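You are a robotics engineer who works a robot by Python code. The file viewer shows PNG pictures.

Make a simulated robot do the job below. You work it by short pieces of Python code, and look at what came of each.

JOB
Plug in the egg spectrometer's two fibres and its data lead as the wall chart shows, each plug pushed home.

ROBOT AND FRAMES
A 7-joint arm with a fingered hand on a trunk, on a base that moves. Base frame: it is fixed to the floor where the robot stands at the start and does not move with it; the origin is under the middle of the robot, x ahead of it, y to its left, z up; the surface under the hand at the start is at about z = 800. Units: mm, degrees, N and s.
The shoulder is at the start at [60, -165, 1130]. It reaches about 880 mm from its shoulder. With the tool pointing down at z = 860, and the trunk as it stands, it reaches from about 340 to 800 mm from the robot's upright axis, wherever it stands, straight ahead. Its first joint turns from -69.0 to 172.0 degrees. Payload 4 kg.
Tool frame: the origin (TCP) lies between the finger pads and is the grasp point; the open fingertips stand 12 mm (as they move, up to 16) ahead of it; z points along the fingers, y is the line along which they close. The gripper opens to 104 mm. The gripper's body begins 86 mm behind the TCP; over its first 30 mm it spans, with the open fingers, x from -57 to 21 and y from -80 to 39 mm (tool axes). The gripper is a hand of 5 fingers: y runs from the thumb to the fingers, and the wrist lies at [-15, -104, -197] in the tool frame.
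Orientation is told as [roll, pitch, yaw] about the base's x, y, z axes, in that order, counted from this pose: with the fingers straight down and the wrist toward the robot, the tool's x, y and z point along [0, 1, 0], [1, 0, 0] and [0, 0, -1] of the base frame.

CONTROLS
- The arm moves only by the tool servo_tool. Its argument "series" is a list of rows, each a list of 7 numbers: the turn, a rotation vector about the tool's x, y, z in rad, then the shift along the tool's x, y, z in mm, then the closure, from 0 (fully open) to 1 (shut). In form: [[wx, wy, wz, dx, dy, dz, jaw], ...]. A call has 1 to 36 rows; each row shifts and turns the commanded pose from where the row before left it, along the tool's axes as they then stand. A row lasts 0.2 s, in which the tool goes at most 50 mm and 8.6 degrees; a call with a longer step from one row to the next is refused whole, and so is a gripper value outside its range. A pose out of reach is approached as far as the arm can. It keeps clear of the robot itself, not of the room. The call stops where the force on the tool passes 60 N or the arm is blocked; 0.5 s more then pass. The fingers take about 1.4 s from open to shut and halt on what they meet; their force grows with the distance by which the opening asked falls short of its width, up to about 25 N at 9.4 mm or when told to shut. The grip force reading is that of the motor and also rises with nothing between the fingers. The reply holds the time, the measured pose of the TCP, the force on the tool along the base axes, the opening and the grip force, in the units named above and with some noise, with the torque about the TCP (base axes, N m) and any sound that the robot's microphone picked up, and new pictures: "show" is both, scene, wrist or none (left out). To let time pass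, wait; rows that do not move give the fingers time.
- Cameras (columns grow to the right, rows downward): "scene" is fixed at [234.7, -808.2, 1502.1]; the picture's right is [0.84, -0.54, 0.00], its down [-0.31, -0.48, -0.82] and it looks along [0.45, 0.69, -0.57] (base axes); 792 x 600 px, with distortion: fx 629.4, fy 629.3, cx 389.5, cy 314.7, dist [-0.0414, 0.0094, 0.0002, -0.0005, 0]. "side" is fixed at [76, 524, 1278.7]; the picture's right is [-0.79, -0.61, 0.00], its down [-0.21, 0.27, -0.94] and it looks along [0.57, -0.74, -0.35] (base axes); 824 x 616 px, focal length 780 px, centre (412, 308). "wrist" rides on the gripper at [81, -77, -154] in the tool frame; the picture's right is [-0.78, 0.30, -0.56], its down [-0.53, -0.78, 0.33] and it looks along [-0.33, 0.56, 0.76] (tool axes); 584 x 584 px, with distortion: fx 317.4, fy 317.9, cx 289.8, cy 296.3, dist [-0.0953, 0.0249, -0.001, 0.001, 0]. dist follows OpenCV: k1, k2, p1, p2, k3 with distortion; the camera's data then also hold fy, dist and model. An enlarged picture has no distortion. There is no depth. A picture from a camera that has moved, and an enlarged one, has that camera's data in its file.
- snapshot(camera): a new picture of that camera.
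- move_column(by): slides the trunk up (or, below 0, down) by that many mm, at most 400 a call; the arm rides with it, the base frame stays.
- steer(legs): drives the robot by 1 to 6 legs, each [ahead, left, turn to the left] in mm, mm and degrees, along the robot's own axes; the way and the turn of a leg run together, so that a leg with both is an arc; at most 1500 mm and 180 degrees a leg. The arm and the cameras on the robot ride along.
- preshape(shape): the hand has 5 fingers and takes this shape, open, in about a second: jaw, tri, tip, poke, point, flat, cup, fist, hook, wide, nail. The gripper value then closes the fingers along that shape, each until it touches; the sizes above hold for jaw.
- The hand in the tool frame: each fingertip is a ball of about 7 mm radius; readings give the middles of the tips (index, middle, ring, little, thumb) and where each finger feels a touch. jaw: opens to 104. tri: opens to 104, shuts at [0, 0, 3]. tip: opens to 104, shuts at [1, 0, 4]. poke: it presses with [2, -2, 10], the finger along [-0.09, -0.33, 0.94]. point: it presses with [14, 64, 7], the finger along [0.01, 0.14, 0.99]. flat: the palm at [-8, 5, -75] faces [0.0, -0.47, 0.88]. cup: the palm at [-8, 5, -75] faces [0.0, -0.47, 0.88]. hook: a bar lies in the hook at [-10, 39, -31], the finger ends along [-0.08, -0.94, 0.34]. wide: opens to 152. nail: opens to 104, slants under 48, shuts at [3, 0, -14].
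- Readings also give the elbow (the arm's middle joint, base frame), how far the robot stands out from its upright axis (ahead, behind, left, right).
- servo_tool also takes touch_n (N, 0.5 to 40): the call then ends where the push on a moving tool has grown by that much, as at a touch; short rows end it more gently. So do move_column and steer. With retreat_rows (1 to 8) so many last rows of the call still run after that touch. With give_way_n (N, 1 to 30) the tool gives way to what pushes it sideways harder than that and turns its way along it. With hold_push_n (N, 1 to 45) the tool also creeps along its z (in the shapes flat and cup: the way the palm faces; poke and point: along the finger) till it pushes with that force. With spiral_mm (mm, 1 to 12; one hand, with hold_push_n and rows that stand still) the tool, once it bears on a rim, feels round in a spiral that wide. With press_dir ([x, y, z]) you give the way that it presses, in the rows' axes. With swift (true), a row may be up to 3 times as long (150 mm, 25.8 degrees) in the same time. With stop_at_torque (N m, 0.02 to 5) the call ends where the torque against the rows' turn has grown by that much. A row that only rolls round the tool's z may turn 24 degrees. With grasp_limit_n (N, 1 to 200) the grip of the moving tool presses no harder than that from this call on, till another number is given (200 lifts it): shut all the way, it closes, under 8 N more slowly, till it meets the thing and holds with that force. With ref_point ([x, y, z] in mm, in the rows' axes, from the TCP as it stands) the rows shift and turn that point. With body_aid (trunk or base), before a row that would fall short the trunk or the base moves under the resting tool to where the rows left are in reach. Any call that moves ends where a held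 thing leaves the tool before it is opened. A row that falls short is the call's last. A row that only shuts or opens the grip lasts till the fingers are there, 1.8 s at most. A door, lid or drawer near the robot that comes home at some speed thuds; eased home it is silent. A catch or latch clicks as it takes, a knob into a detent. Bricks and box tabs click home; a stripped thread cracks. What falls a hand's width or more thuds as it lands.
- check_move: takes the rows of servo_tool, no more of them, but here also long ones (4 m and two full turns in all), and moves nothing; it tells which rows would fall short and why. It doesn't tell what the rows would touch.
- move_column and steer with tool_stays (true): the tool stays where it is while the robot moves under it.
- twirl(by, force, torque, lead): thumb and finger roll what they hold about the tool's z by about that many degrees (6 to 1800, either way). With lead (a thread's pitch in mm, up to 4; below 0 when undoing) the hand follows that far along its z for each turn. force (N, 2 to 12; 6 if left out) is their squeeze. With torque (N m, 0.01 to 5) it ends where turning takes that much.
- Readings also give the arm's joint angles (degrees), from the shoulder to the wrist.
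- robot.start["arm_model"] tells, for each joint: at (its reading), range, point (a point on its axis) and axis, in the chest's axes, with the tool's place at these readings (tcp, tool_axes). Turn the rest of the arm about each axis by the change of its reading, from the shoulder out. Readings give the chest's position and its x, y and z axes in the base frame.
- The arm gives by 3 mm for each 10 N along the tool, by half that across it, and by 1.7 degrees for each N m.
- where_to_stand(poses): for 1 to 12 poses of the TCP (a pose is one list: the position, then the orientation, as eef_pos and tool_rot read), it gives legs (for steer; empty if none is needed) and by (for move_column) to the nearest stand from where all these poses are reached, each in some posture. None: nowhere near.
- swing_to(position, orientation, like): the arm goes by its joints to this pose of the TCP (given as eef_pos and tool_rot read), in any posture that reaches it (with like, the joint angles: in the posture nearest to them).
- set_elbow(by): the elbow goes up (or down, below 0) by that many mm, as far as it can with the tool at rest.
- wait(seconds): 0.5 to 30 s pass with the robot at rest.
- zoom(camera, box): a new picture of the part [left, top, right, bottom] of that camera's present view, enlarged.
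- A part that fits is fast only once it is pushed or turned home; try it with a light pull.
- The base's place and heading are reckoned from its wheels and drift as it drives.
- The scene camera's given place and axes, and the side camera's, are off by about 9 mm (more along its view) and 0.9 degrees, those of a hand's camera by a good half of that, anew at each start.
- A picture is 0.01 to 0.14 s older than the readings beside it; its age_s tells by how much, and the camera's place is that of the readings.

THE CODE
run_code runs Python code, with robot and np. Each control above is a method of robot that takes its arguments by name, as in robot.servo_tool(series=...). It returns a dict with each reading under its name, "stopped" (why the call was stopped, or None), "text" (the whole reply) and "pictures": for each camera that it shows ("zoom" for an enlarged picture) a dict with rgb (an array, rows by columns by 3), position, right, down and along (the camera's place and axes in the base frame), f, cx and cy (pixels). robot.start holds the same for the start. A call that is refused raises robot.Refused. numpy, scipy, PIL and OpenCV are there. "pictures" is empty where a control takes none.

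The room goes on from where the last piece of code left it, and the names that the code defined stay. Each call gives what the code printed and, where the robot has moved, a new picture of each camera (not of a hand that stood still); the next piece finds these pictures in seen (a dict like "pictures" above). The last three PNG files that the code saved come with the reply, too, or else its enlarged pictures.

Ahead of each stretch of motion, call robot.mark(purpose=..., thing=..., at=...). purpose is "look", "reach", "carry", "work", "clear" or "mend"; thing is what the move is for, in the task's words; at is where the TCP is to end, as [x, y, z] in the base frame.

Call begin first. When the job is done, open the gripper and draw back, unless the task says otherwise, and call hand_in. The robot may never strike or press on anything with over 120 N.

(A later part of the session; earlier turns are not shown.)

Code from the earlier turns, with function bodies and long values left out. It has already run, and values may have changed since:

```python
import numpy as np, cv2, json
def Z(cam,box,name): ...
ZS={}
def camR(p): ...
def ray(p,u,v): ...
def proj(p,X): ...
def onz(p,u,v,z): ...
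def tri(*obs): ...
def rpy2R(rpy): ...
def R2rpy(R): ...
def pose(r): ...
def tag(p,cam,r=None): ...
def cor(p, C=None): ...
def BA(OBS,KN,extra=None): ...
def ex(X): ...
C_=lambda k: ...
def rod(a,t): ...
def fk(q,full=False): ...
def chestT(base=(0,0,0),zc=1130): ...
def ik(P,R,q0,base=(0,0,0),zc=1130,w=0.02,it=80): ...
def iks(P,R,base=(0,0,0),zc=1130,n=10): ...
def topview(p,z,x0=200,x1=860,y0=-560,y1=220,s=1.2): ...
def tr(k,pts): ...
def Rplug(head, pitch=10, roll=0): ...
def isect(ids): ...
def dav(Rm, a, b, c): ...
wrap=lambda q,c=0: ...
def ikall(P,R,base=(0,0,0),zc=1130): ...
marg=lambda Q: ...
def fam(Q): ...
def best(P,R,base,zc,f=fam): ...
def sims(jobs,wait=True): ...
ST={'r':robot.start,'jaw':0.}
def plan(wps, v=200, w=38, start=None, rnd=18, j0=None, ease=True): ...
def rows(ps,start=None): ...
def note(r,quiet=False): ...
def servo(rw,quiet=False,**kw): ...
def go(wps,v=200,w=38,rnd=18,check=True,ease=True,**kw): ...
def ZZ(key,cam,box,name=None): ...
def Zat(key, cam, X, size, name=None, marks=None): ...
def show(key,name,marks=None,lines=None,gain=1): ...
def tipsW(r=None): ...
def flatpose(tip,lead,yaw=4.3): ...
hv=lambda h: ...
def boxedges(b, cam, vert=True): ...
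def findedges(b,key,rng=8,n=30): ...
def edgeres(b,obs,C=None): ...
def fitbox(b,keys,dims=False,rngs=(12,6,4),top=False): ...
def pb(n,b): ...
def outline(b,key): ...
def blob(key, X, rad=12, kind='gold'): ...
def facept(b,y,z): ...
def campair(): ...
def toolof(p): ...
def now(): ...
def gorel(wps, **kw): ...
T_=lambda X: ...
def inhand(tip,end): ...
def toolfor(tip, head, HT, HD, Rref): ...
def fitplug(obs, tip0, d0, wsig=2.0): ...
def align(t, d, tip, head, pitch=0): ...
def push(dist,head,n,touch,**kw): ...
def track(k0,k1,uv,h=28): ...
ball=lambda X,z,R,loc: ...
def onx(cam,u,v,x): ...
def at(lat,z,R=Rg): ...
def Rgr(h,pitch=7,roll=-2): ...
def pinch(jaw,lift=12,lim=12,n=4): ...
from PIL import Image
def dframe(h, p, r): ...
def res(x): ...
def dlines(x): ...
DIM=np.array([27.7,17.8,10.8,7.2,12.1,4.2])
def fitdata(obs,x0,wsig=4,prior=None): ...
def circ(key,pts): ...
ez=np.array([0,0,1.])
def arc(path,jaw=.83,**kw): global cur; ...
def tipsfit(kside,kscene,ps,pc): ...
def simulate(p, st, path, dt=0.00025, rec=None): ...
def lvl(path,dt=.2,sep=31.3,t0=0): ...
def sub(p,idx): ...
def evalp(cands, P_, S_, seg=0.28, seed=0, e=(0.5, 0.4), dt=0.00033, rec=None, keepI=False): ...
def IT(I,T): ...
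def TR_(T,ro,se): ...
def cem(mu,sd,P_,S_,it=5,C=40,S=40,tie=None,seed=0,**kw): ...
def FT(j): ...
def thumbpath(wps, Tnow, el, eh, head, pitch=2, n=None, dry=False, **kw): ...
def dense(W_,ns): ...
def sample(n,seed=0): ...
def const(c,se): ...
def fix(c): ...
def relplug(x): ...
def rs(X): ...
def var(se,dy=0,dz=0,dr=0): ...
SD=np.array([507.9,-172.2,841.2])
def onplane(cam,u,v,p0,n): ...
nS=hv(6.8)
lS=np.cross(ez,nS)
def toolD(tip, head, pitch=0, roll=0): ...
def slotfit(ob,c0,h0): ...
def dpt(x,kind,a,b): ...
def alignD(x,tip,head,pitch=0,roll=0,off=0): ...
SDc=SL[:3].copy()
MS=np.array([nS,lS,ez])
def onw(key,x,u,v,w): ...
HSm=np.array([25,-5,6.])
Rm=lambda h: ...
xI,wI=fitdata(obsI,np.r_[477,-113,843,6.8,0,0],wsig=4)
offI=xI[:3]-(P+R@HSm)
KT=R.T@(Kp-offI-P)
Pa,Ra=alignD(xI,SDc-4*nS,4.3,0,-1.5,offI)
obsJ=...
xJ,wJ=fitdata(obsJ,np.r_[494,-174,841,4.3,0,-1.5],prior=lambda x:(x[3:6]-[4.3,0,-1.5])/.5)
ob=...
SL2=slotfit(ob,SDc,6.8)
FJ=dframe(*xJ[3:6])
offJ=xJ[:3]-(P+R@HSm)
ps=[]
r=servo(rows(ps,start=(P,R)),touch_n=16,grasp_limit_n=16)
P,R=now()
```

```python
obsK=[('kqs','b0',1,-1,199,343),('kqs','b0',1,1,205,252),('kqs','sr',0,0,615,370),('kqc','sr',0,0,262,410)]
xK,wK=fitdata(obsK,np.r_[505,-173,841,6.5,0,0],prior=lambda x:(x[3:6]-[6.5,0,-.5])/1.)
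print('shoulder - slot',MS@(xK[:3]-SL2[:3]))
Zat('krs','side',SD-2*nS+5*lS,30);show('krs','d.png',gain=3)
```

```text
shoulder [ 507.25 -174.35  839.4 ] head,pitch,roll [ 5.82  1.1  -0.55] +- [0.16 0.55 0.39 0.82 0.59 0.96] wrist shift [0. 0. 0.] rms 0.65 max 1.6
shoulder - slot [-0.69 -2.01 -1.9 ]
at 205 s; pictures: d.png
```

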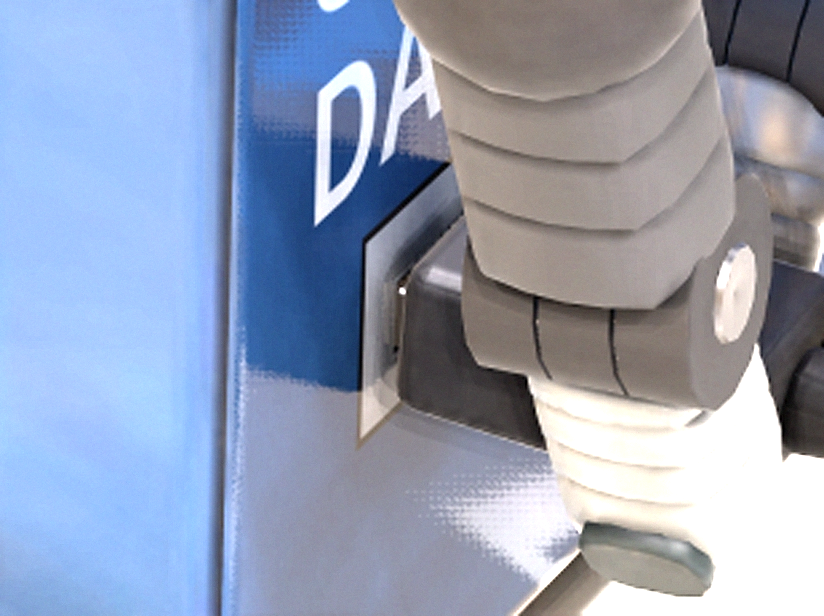

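```python
P,R=now();r=servo([[0,0,0,*(R.T@(nS*.8+.15*ez)),1.]]*3,touch_n=6);print('moved',MS@(now()[0]-P),r['fingertips'])
Zat('kss','side',SD-2*nS+5*lS,30);show('kss','d.png',gain=3)
Zat('kss2','side',SD-20*nS+[0,0,-1],66);show('kss2','s.png',gain=2.4)
```

```text
t 206.0 stop: None pos [484.3, -177.9, 846.1] rot [5.0, -4.2, -89.4] F [-12.3, -3.1, 0.7] open 8.7 grip 15.8 q [84.6, 18.8, -121.5, 72.7, -111.7, 89.6, -27.5] zc 1247.1
    touch: [[9.1, 8.6, 2.2], [-5.6, 6.2, 4.4], -, -, [-0.1, -8.9, 2.1]] | joints allow a turn about the tool's z of: [220.0, -120.0]
moved [ 1.89 -0.35  0.26] [[9.1, 11.2, 4.3], [-8.1, 9.4, 4.3], [-24.6, -4.4, -64.8], [-36.7, -5.1, -70.6], [-1.8, -14.1, 3.1]]
at 206 s; pictures: scene, wrist, side, d.png, s.png
```

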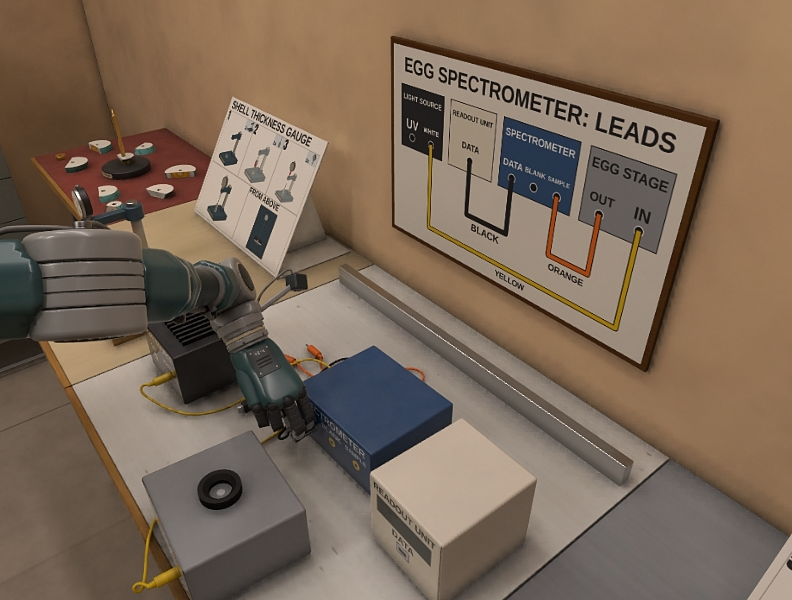

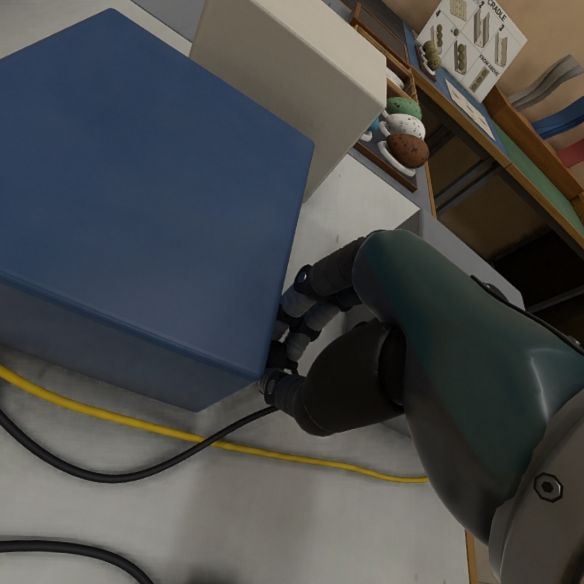

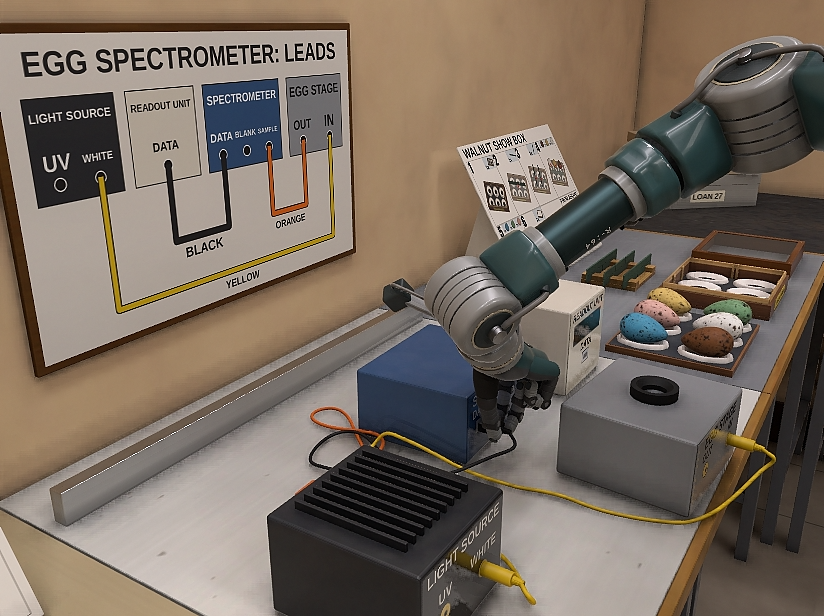

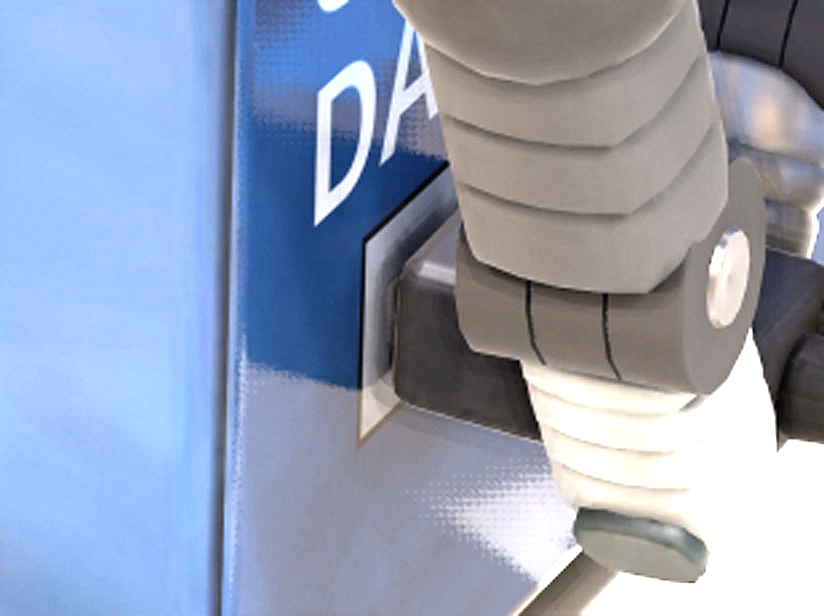

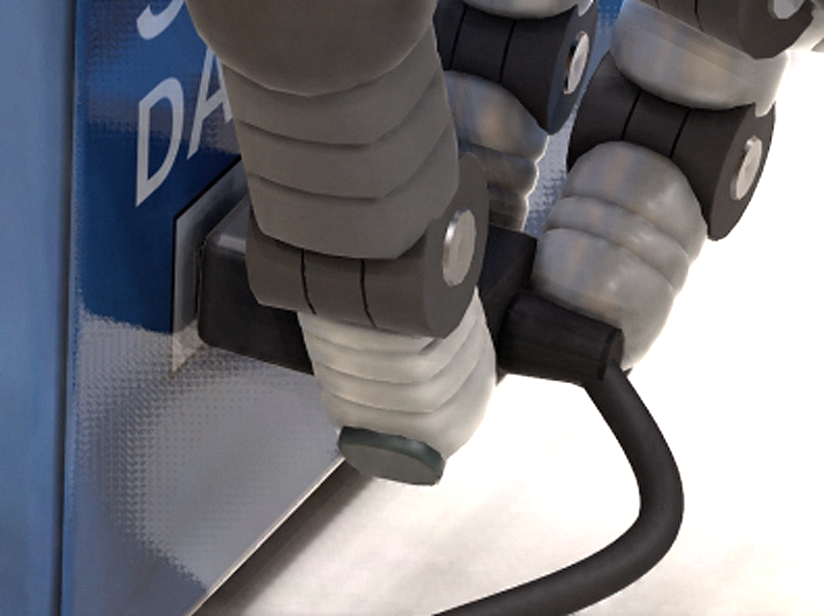

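```python
P,R=now();robot.mark(purpose='work',thing='data lead plug (light pull)',at=[float(x) for x in P-3*nS])
r=servo([[0,0,0,*(R.T@(nS*-1.8)),1.]]*5+[[0,0,0,0,0,0,1.]]*2);print('moved',MS@(now()[0]-P),r['fingertips'])
Zat('kts','side',SD-2*nS+5*lS,30);show('kts','d.png',gain=3)
```

```text
t 207.5 stop: None pos [481.3, -177.1, 847.8] rot [5.5, -3.9, -89.0] F [6.8, 0.4, -1.0] open 8.7 grip 16.1 q [85.2, 19.9, -121.6, 75.5, -112.4, 89.8, -25.5] zc 1247.8
    mean force: [5.91, 0.88, -0.86] | touch: [[8.5, 7.3, 2.8], [-6.8, 4.0, 3.4], -, -, [0.3, -9.2, 2.9]] | joints allow a turn about the tool's z of: [220.0, -130.0]
moved [-3.11  1.88  2.15] [[9.9, 13.5, 4.2], [-8.1, 7.6, 4.0], [-24.6, -4.4, -64.8], [-36.7, -5.1, -70.6], [1.6, -13.6, 3.9]]
at 208 s; pictures: scene, wrist, side, d.png
```

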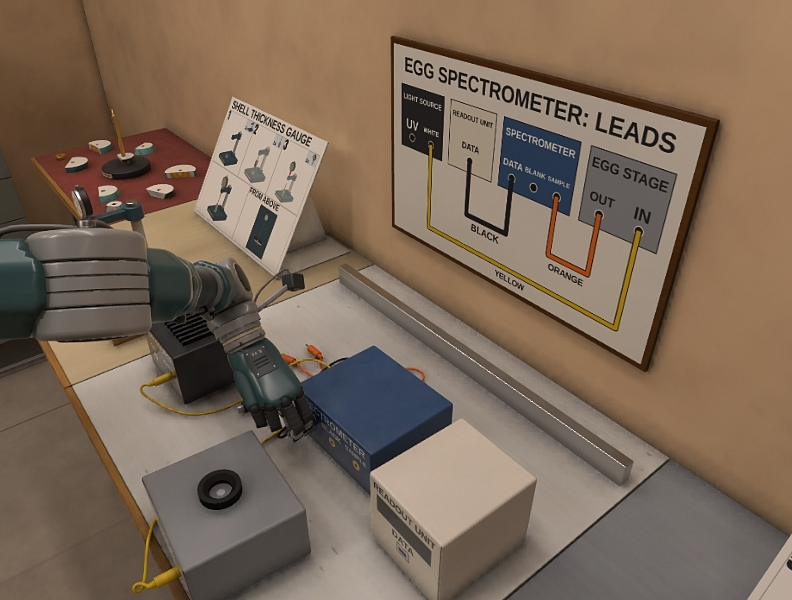

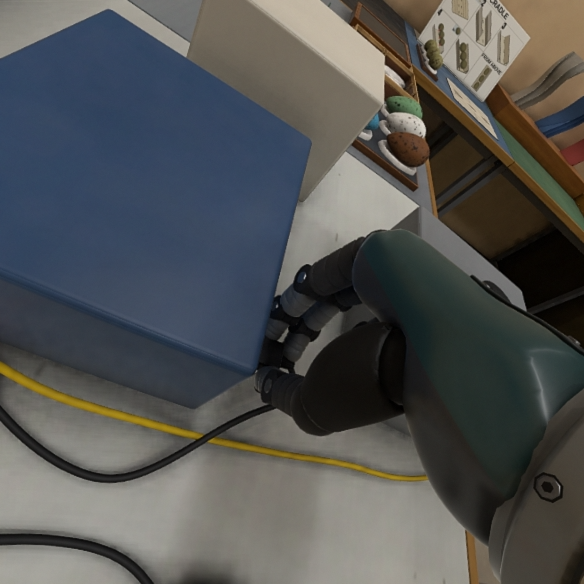

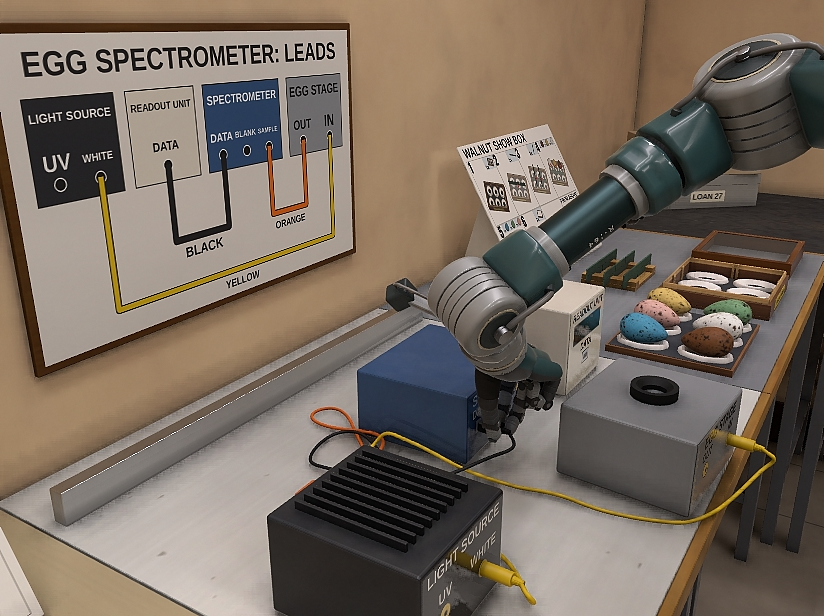

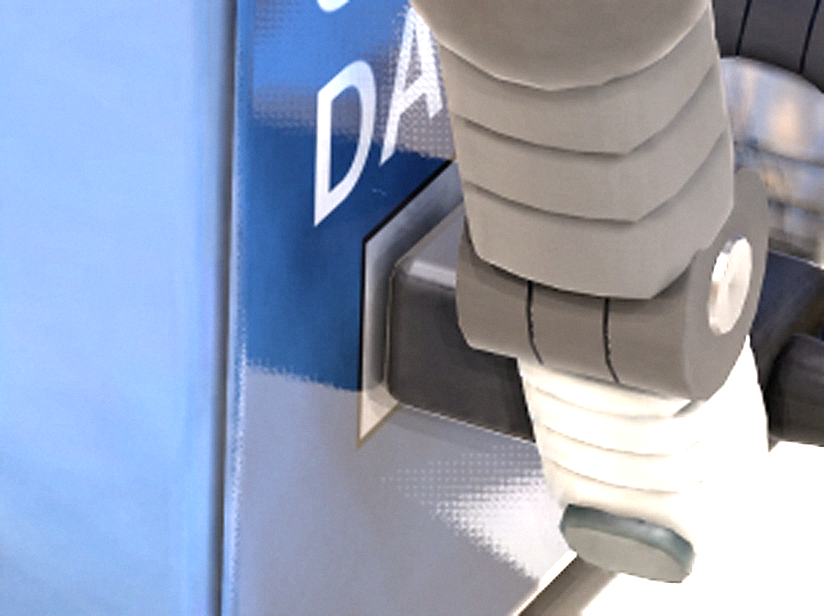

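```python
P,R=now();robot.mark(purpose='clear',thing='data lead plug in the spectrometer',at=[float(x) for x in P+[0,25,60]])
zl=R.T@ez;fw=R.T@nS
r=servo([[0,0,0,*(fw*2),.9],[0,0,0,*(fw*1),.72],[0,0,0,0,0,0,.72],[0,0,0,*(zl*4),.72],[0,0,0,*(zl*12),.72]],grasp_limit_n=3)
P,R=now();robot.mark(purpose='reach',thing='other data lead plug',at=[455.,-75.,880.])
r=gorel([(P+[0,4,14],R),(np.array([462,-125,885.]),Rgr(-30,2,-1)),(np.array([452,-85,885.]),Rgr(-75,2,-1))],v=110,check=True)
Zat('kuw','wrist',[500,-70,805],330,'w.png')
Zat('kuc','scene',[520,-70,808],190,'s.png');Zat('kus','side',[540,-110,812],230,'d.png')
```

```text
t 209.0 stop: None pos [480.0, -176.9, 862.2] rot [5.5, -4.0, -89.1] F [0.4, -0.4, 0.0] open 29.9 grip 0.1 q [86.8, 20.4, -121.1, 76.7, -111.6, 91.1, -26.2] zc 1248.4
    joints allow a turn about the tool's z of: [220.0, -120.0]
t 211.9 stop: None pos [453.0, -86.7, 883.5] rot [2.0, -1.2, -165.0] F [0.1, 0.6, -0.2] open 29.9 grip 0.0 q [78.0, 6.0, -101.2, 38.3, -78.0, 109.9, 18.7] zc 1247.1
    joints allow a turn about the tool's z of: [140.0, -200.0]
at 212 s; pictures: scene, wrist, side, w.png, s.png, d.png
```

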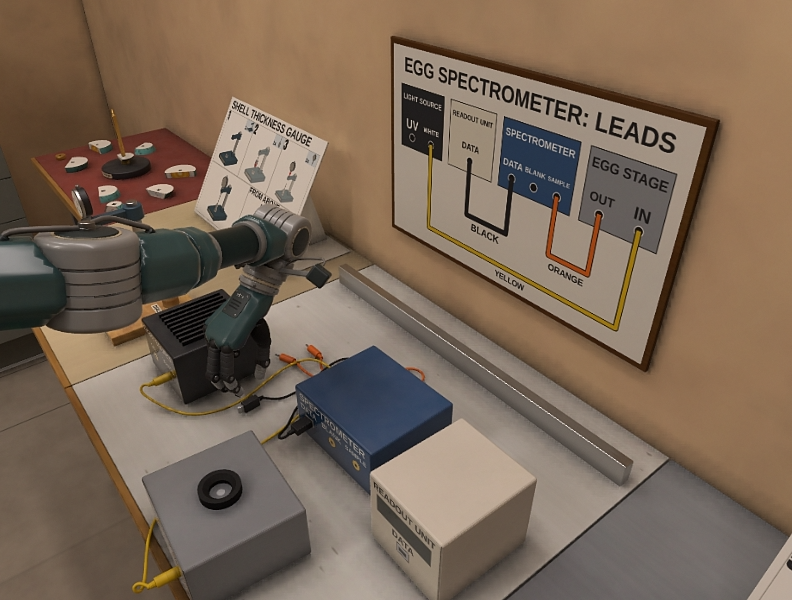

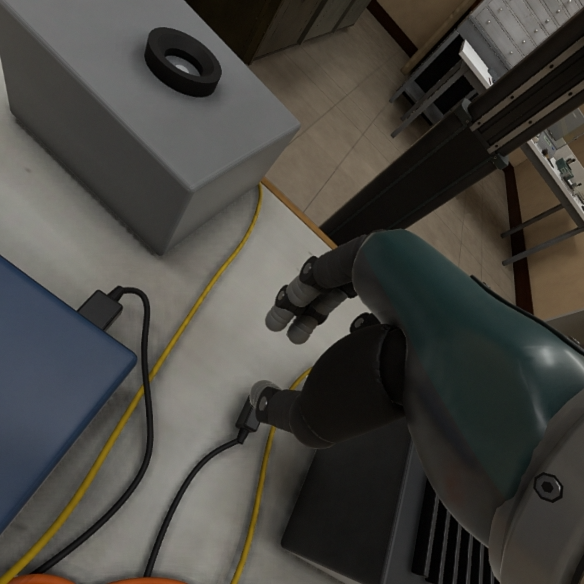

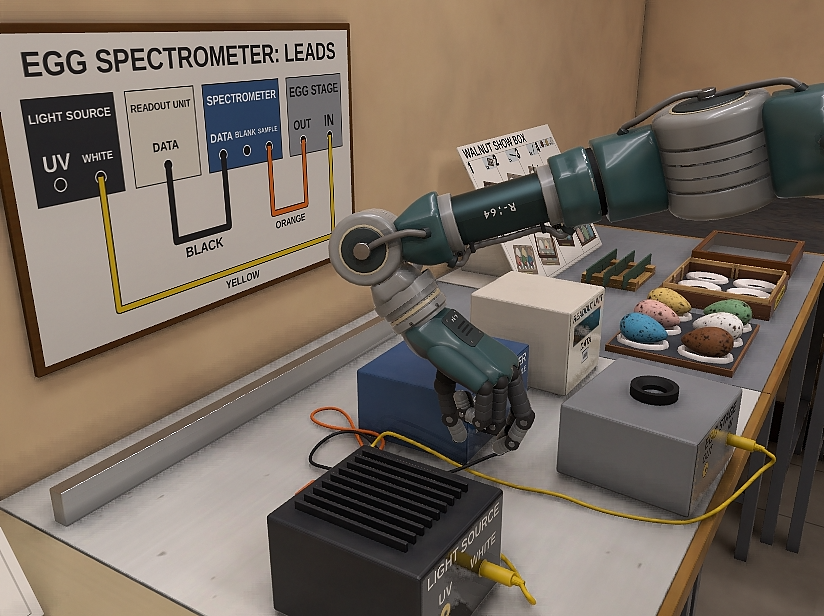

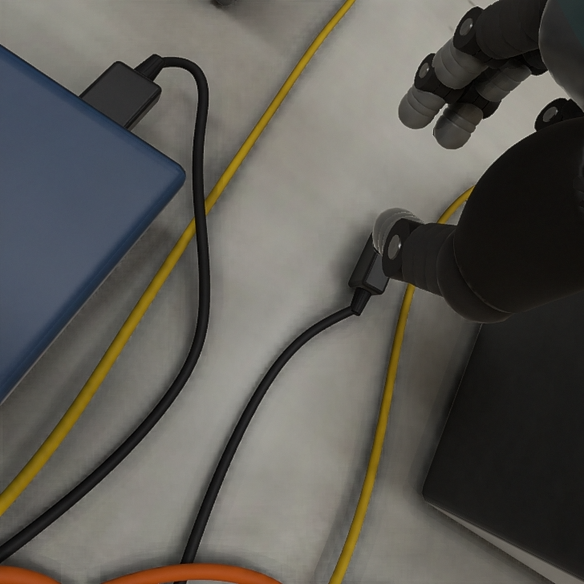

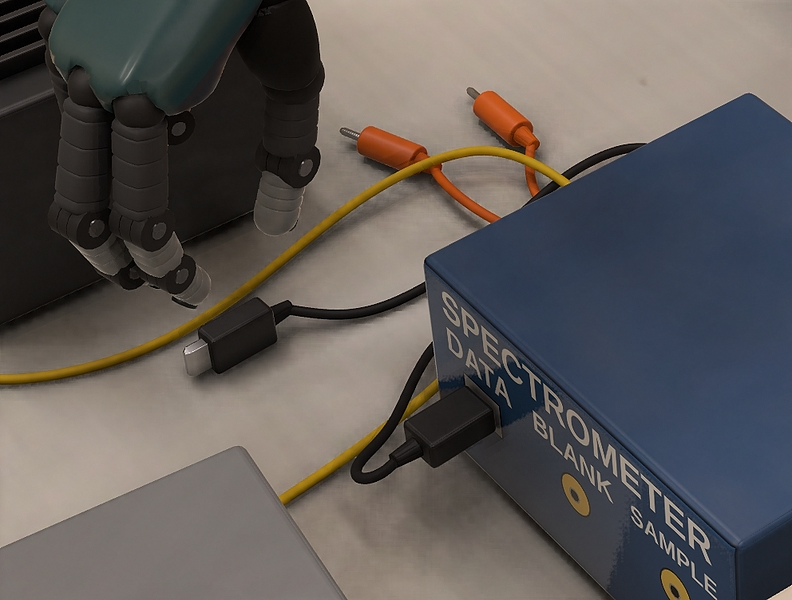

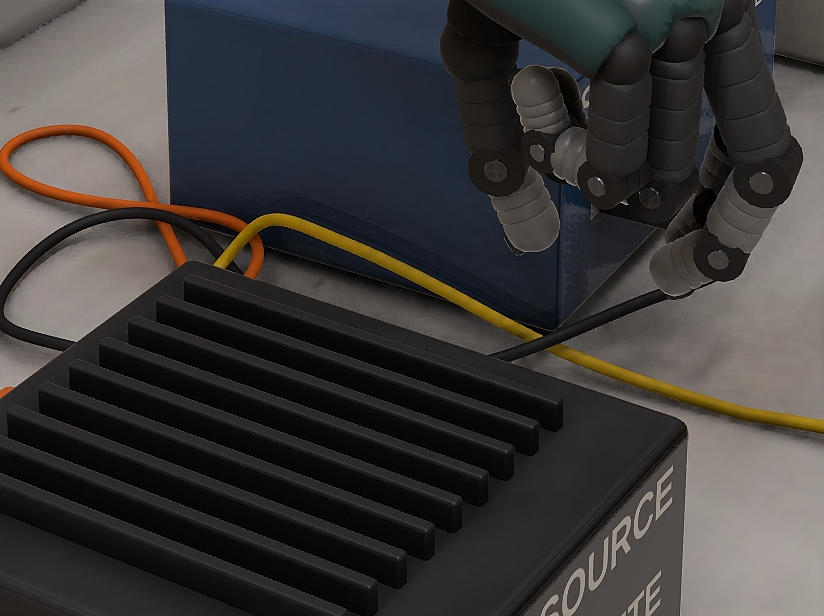

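```python
Zat('kvc','scene',[460,-48,806],60);show('kvc','s.png',gain=1.8)
RDg=np.array([498.5,-431,841.5])
Zat('rdc','scene',RDg,50,'w.png');Zat('rds','side',RDg,50,'d.png')
```

```text
at 212 s; pictures: s.png, w.png, d.png
```

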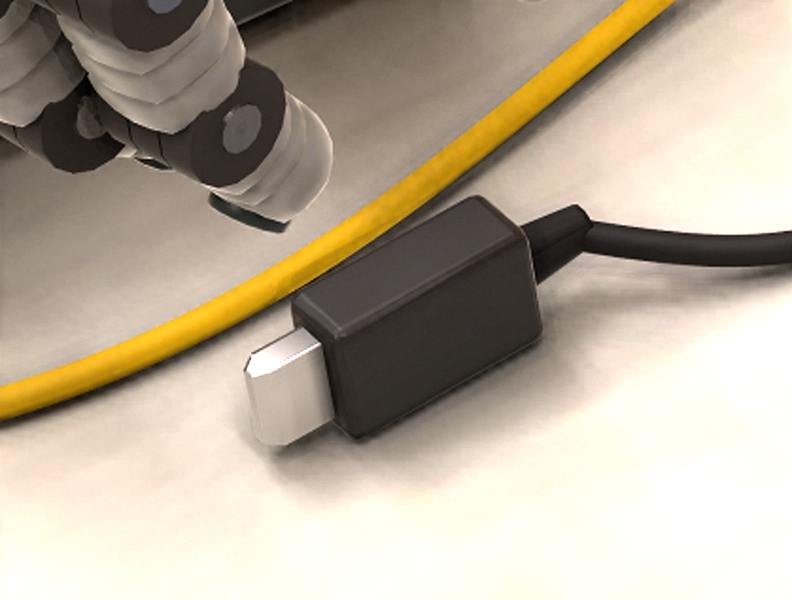

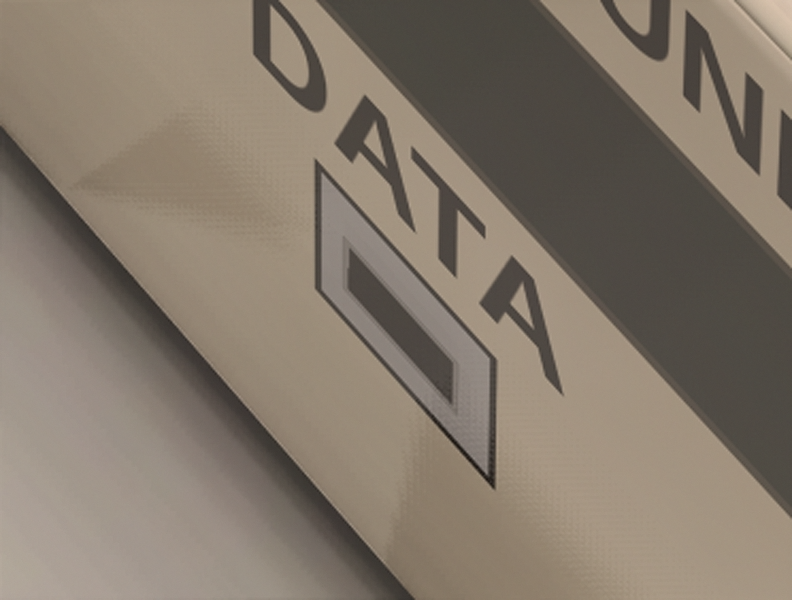

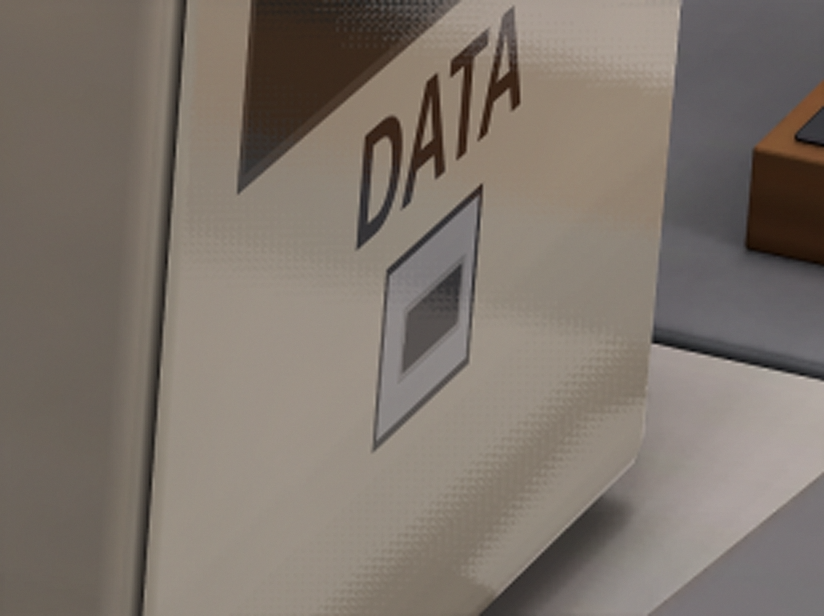

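```python
ob=[('rdc','s',1,1,348,252),('rdc','s',-1,1,453,364),('rdc','s',-1,-1,453,405),('rdc','s',1,-1,348,290),
('rdc','f',1,1,314,156),('rdc','f',-1,1,496,358),('rdc','f',-1,-1,496,491),('rdc','f',1,-1,315,289),
('rds','s',1,1,406,314),('rds','s',-1,1,463,262),('rds','s',-1,-1,458,320),('rds','s',1,-1,402,372),
('rds','f',1,1,386,269),('rds','f',-1,1,484,183),('rds','f',-1,-1,470,363),('rds','f',1,-1,372,453)]
xr=slotfit(ob,[498.5,-431,841.5],4.2)
ob=[('kvc','s0',1,1,303,327),('kvc','s0',1,-1,321,343),('kvc','s0',-1,-1,333,419),('kvc','s1',1,1,253,353),('kvc','s1',1,-1,269,371),('kvc','s1',-1,-1,283,446),('kvc','b0',1,1,289,294),('kvc','b0',1,-1,338,339),('kvc','b0',-1,-1,355,441),('kvc','b1',1,1,480,191),('kvc','b1',1,-1,526,235),('kvc','b1',-1,-1,544,338),('kvc','sr',0,0,586,224)]
xb,_=fitdata(ob,[446,-49,808,185,0,90],prior=lambda x:np.array([(x[2]-808)/.5,x[4]/3,(x[5]-90)/5]))
print(DIM)
show('kvc','a.png',lines=dlines(xb))
r=robot.snapshot(camera='scene');Image.fromarray(r['pictures']['scene']['rgb']).save('b.png')
r=robot.snapshot(camera='side');Image.fromarray(r['pictures']['side']['rgb']).save('c.png')
```

```text
slot [ 498.34 -432.26  841.09    4.49   13.4     5.48   23.43   17.61] rms 1.89 [ 2.8 -4.   2.3 -2.2  2.  -2.3  2.7 -2.5  0.6 -0.1  0.9 -0.1 -0.2 -0.9  0.2 -0.8  1.3  1.3  0.7  1.9  0.9  1.3  1.   0.8  3.3  1.5  3.   0.7  2.6
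  1.5  3.   1.7]
shoulder [445.76 -55.67 808.03] head,pitch,roll [189.6    0.15  89.39] +- [0.17 0.56 0.5  0.58 0.52 1.13] wrist shift [0. 0. 0.] rms 0.61 max 1.6
[27.7 17.8 10.8  7.2 12.1  4.2]
at 212 s; pictures: a.png, b.png, c.png
```

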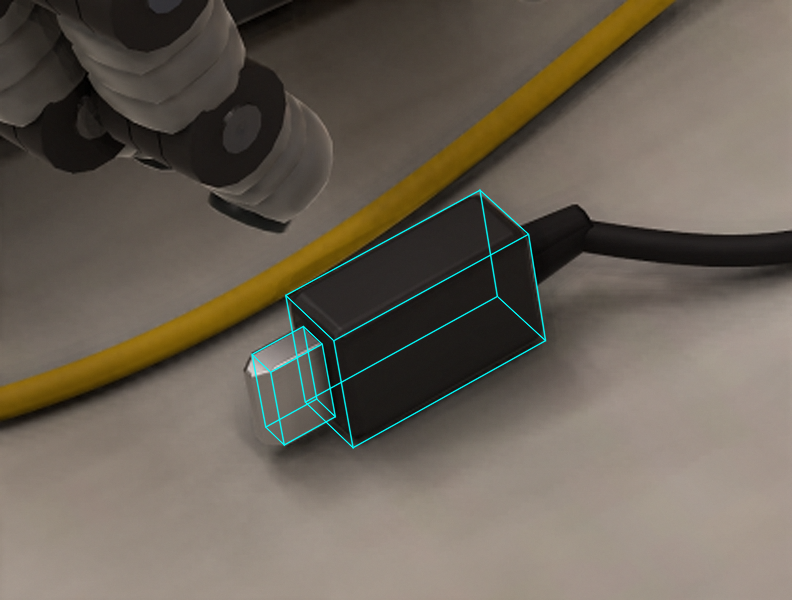

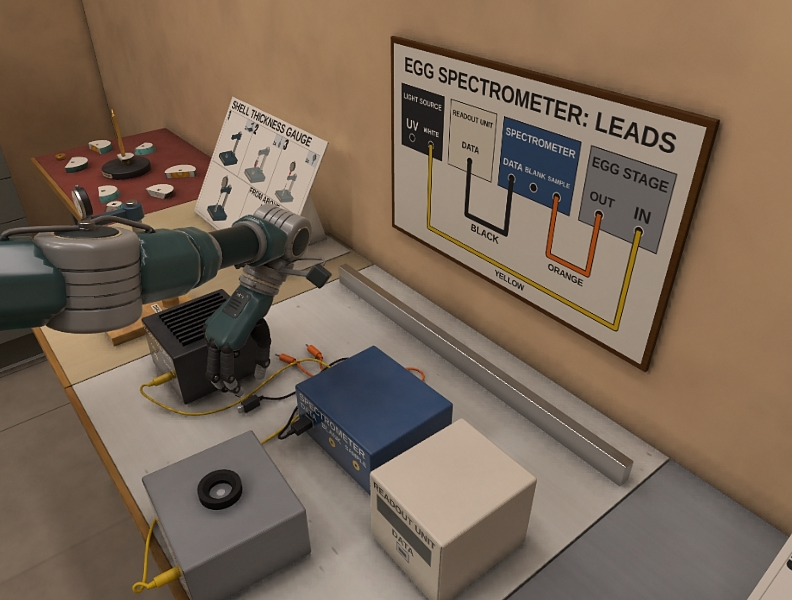

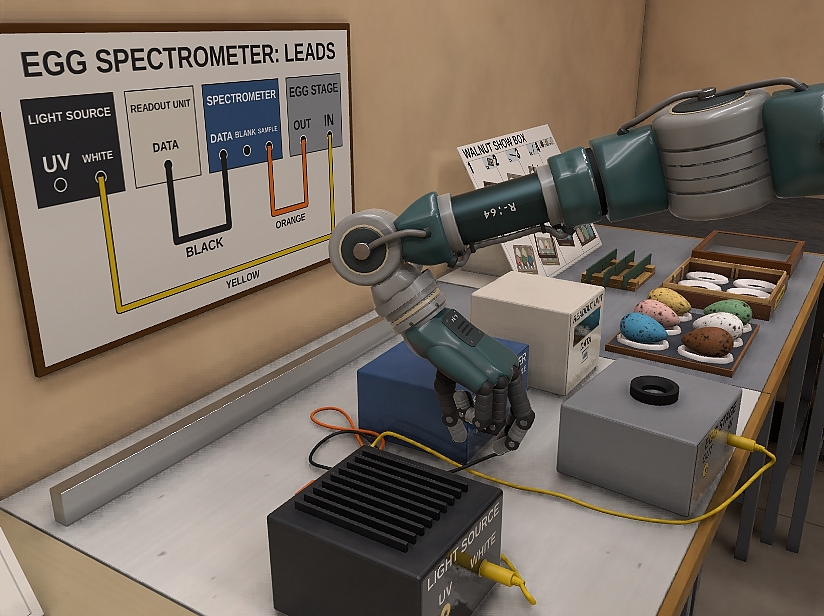

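```python
Zat('t1','scene',[510,-60,805],200,'a.png');Zat('t2','side',[560,-60,805],260,'b.png')
r=robot.snapshot(camera='wrist');Image.fromarray(r['pictures']['wrist']['rgb']).save('c.png')
print(now())
print(ST['r']['text'])
```

```text
(array([454.2, -86.4, 883.9]), array([[ 0.26, -0.97, -0.01],
       [-0.96, -0.26, -0.04],
       [ 0.04,  0.02, -1.  ]]))
time: 211.9
eef_pos: [453.0, -86.7, 883.5]
tool_rot: [2.0, -1.2, -165.0]
ft_force: [0.1, 0.6, -0.2]
wrist_torque: [-0.02, 0.0, 0.03]
opening: 29.9
finger_force: 0.0
shape: tri
fingertips: [[8.8, 21.8, 4.2], [-7.7, 22.4, 3.9], [-24.4, -6.7, -55.8], [-36.9, -7.5, -62.5], [0.2, -23.4, 2.7]]
joint angles: [78.0, 6.0, -101.2, 38.3, -78.0, 109.9, 18.7]
elbow: [280.4, -183.1, 1173.1]
joints allow a turn about the tool's z of: [140.0, -200.0]
trunk travel left (down, up): [-743.0, 167.0]
robot x, y, heading: [-109.6, -1.6, -0.3]
stands out: [727.0, 240.0, 240.0, 256.0]
chest position: [-105.6, -2.9, 1247.1]
chest axes: [[1.0, -0.0059, -0.0035], [0.0059, 1.0, 0.0013], [0.0035, -0.0014, 1.0]]
at 212 s; pictures: a.png, b.png, c.png
```

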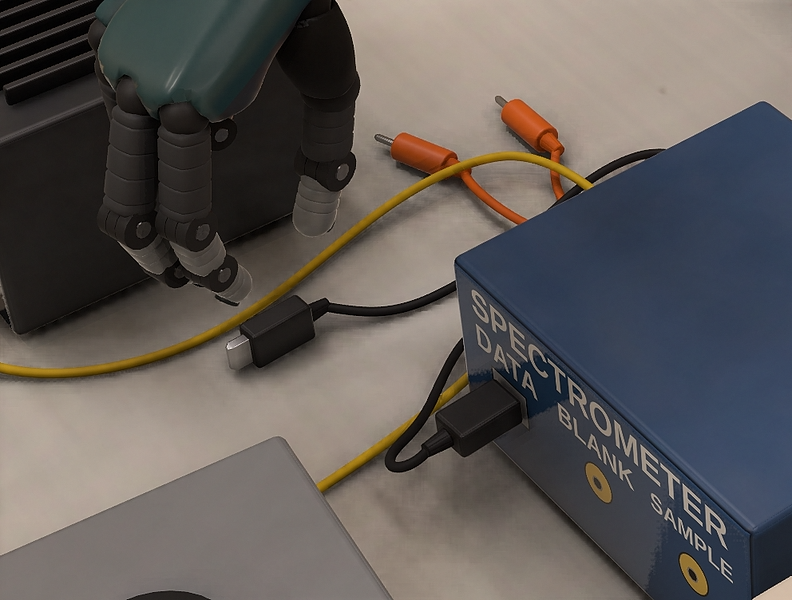

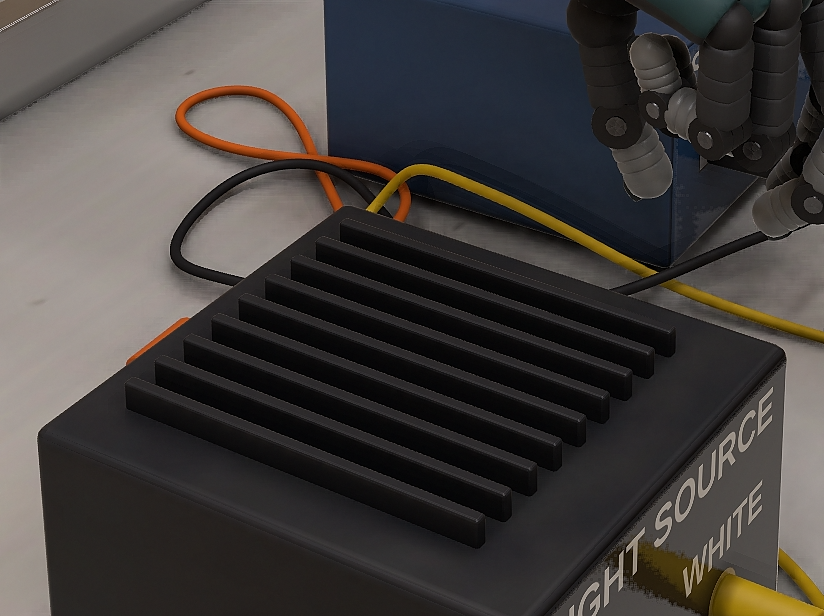

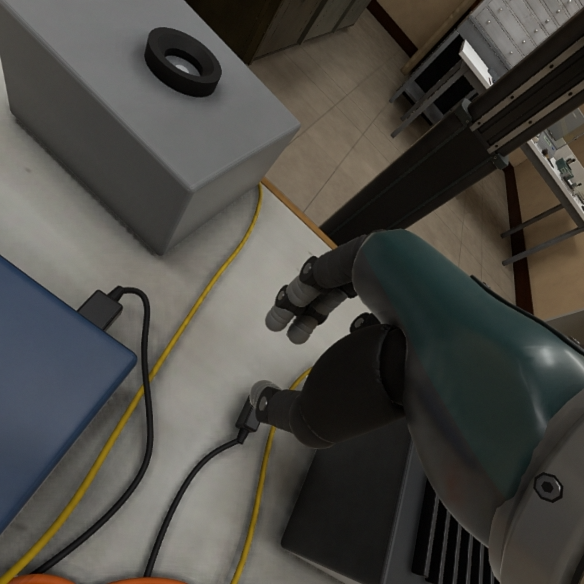

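```python
c=cor(ZS['t1'])
for u,v in [(100,370),(150,359),(200,340),(250,313),(300,276),(350,234)]: print('Y2',onz(c,u,v,801))
for u,v in [(335,308),(380,312),(420,302),(452,289)]: print('cord',onz(c,u,v,801))
for u,v in [(18,333),(110,290)]: print('light',onz(c,u,v,799))
hb=189.6;Pb=xb[:3]-16*hv(hb);Pb[2]=836
robot.mark(purpose='reach',thing='black data plug',at=[float(Pb[0]),float(Pb[1]),817.])
r=gorel([([457,-74,875],Rgr(-120,2,-1),.75),(Pb+[0,0,14],Rgr(-160,2,-1),.77),(Pb,Rgr(hb,2,-1),.77)],check=True)
Zat('lw','wrist',xb[:3]-14*hv(hb),170,'a.png');Zat('lc','scene',xb[:3]-14*hv(hb)+[0,0,8],110,'b.png');Zat('ls','side',xb[:3]-14*hv(hb)+[0,0,8],140,'c.png')
show('lw','a.png',lines=dlines(xb));print(now(),tipsW())
```

```text
Y2 [392.75 -26.82 801.  ]
Y2 [412.   -31.95 801.  ]
Y2 [433.22 -32.61 801.  ]
Y2 [456.71 -28.7  801.  ]
Y2 [483.36 -18.8  801.  ]
Y2 [512.36  -5.5  801.  ]
cord [487.52 -45.55 801.  ]
cord [502.15 -58.24 801.  ]
cord [518.72 -61.9  801.  ]
cord [533.48 -62.04 801.  ]
light [372.4  15.5 799. ]
light [413.46  19.87 799.  ]
t 215.1 stop: None pos [460.2, -54.5, 835.5] rot [1.8, -0.8, 99.4] F [1.0, -0.5, 0.3] open 24.3 grip 0.0 q [68.3, 28.5, -89.3, 61.9, -63.0, 62.2, 100.3] zc 1247.0
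    joints allow a turn about the tool's z of: [40.0, -60.0]
(array([459.21, -53.29, 836.47]), array([[-0.99, -0.16, -0.04],
       [-0.16,  0.99,  0.01],
       [ 0.04,  0.02, -1.  ]])) [[447.55 -36.79 833.07]
 [464.99 -35.3  831.1 ]
 [487.21 -57.6  890.41]
 [499.05 -56.94 896.32]
 [462.55 -73.72 831.55]]
at 215 s; pictures: scene, wrist, side, b.png, c.png, a.png
```

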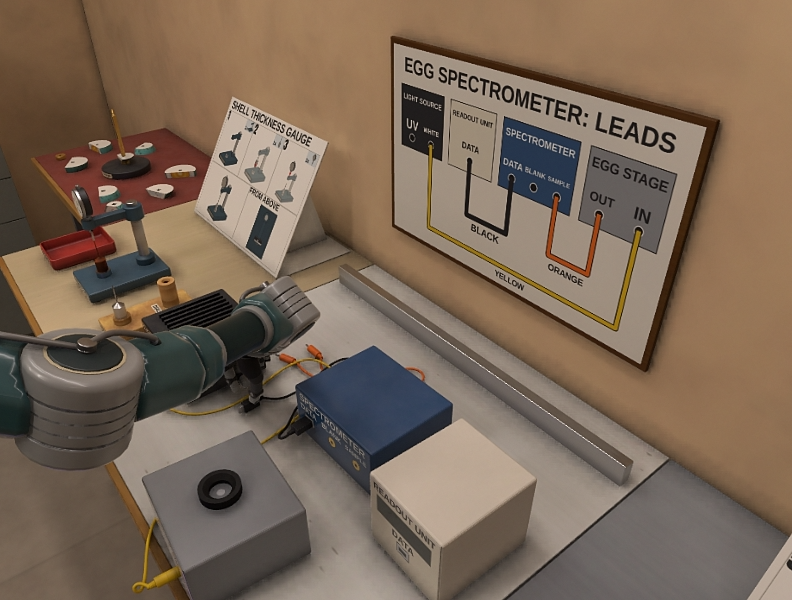

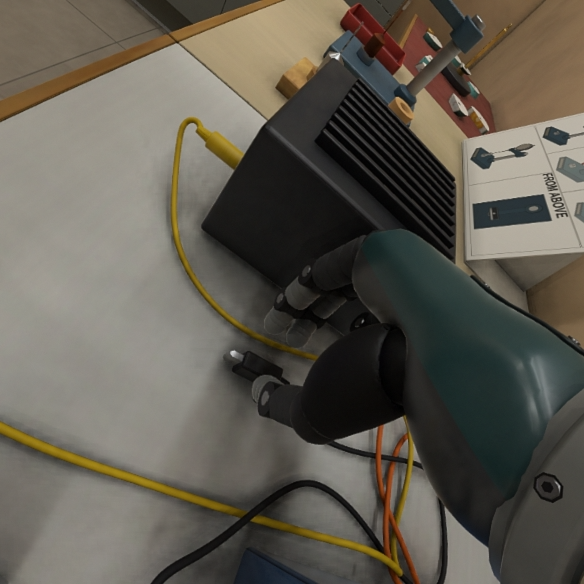

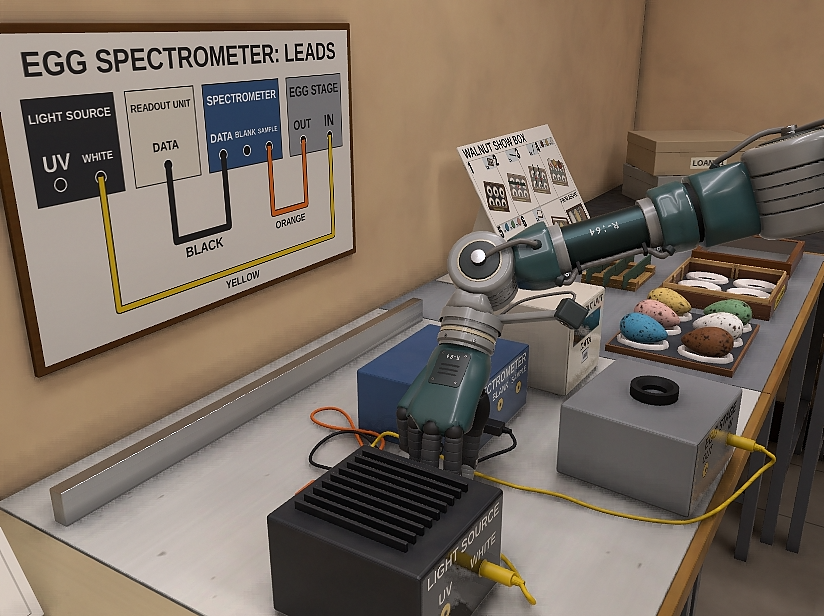

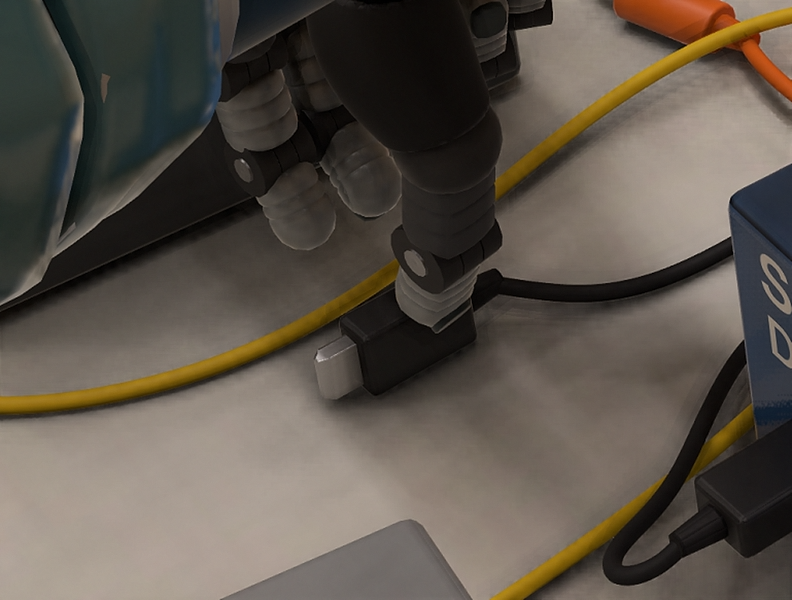

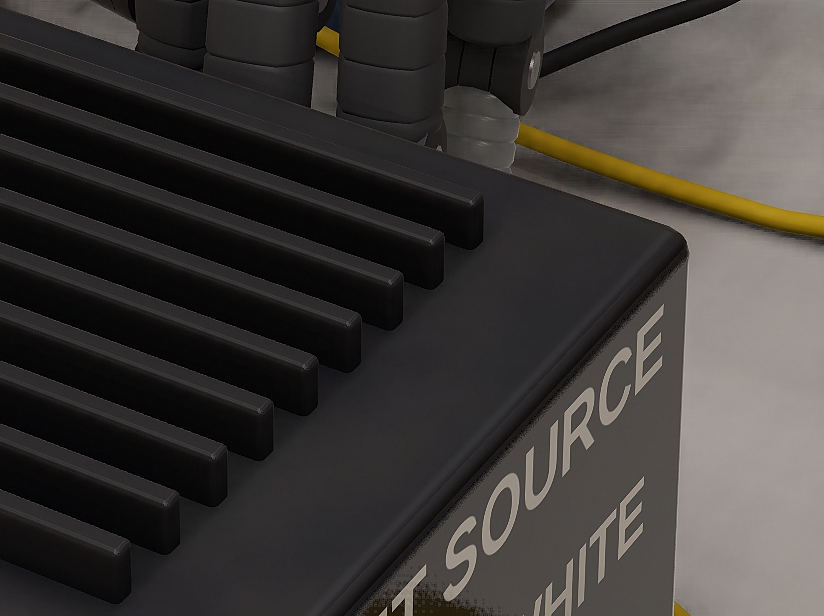

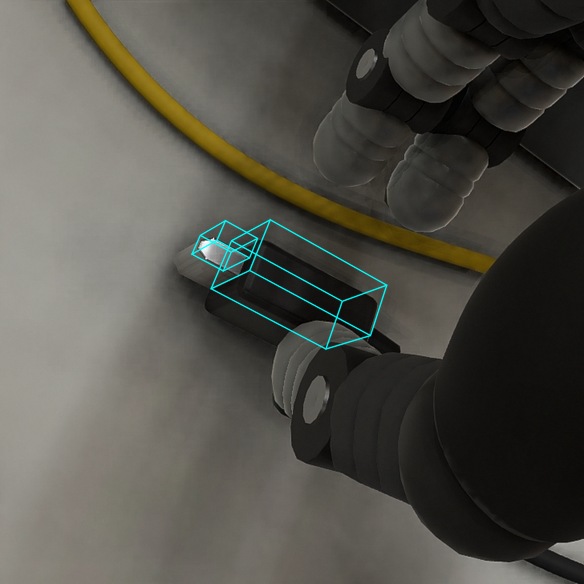

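```python
P,R=now();tp=np.array(ST['r']['fingertips'])
TW=P+tp@R.T
print(TW[[0,1,4]])
show('lc','b.png',marks=TW[[0,1,4]],lines=dlines(xb))
Zat('lw2','wrist',xb[:3]-12*hv(hb)+[0,-3,0],90);show('lw2','a.png',gain=2.2,marks=TW[[0,1,4]])
print(cor(ZS['lw2'])['position'])
```

```text
[[446.57 -35.56 834.16]
 [464.   -34.09 832.1 ]
 [461.51 -72.51 832.45]]
[ 400.23 -142.63  993.85]
at 215 s; pictures: b.png, a.png
```

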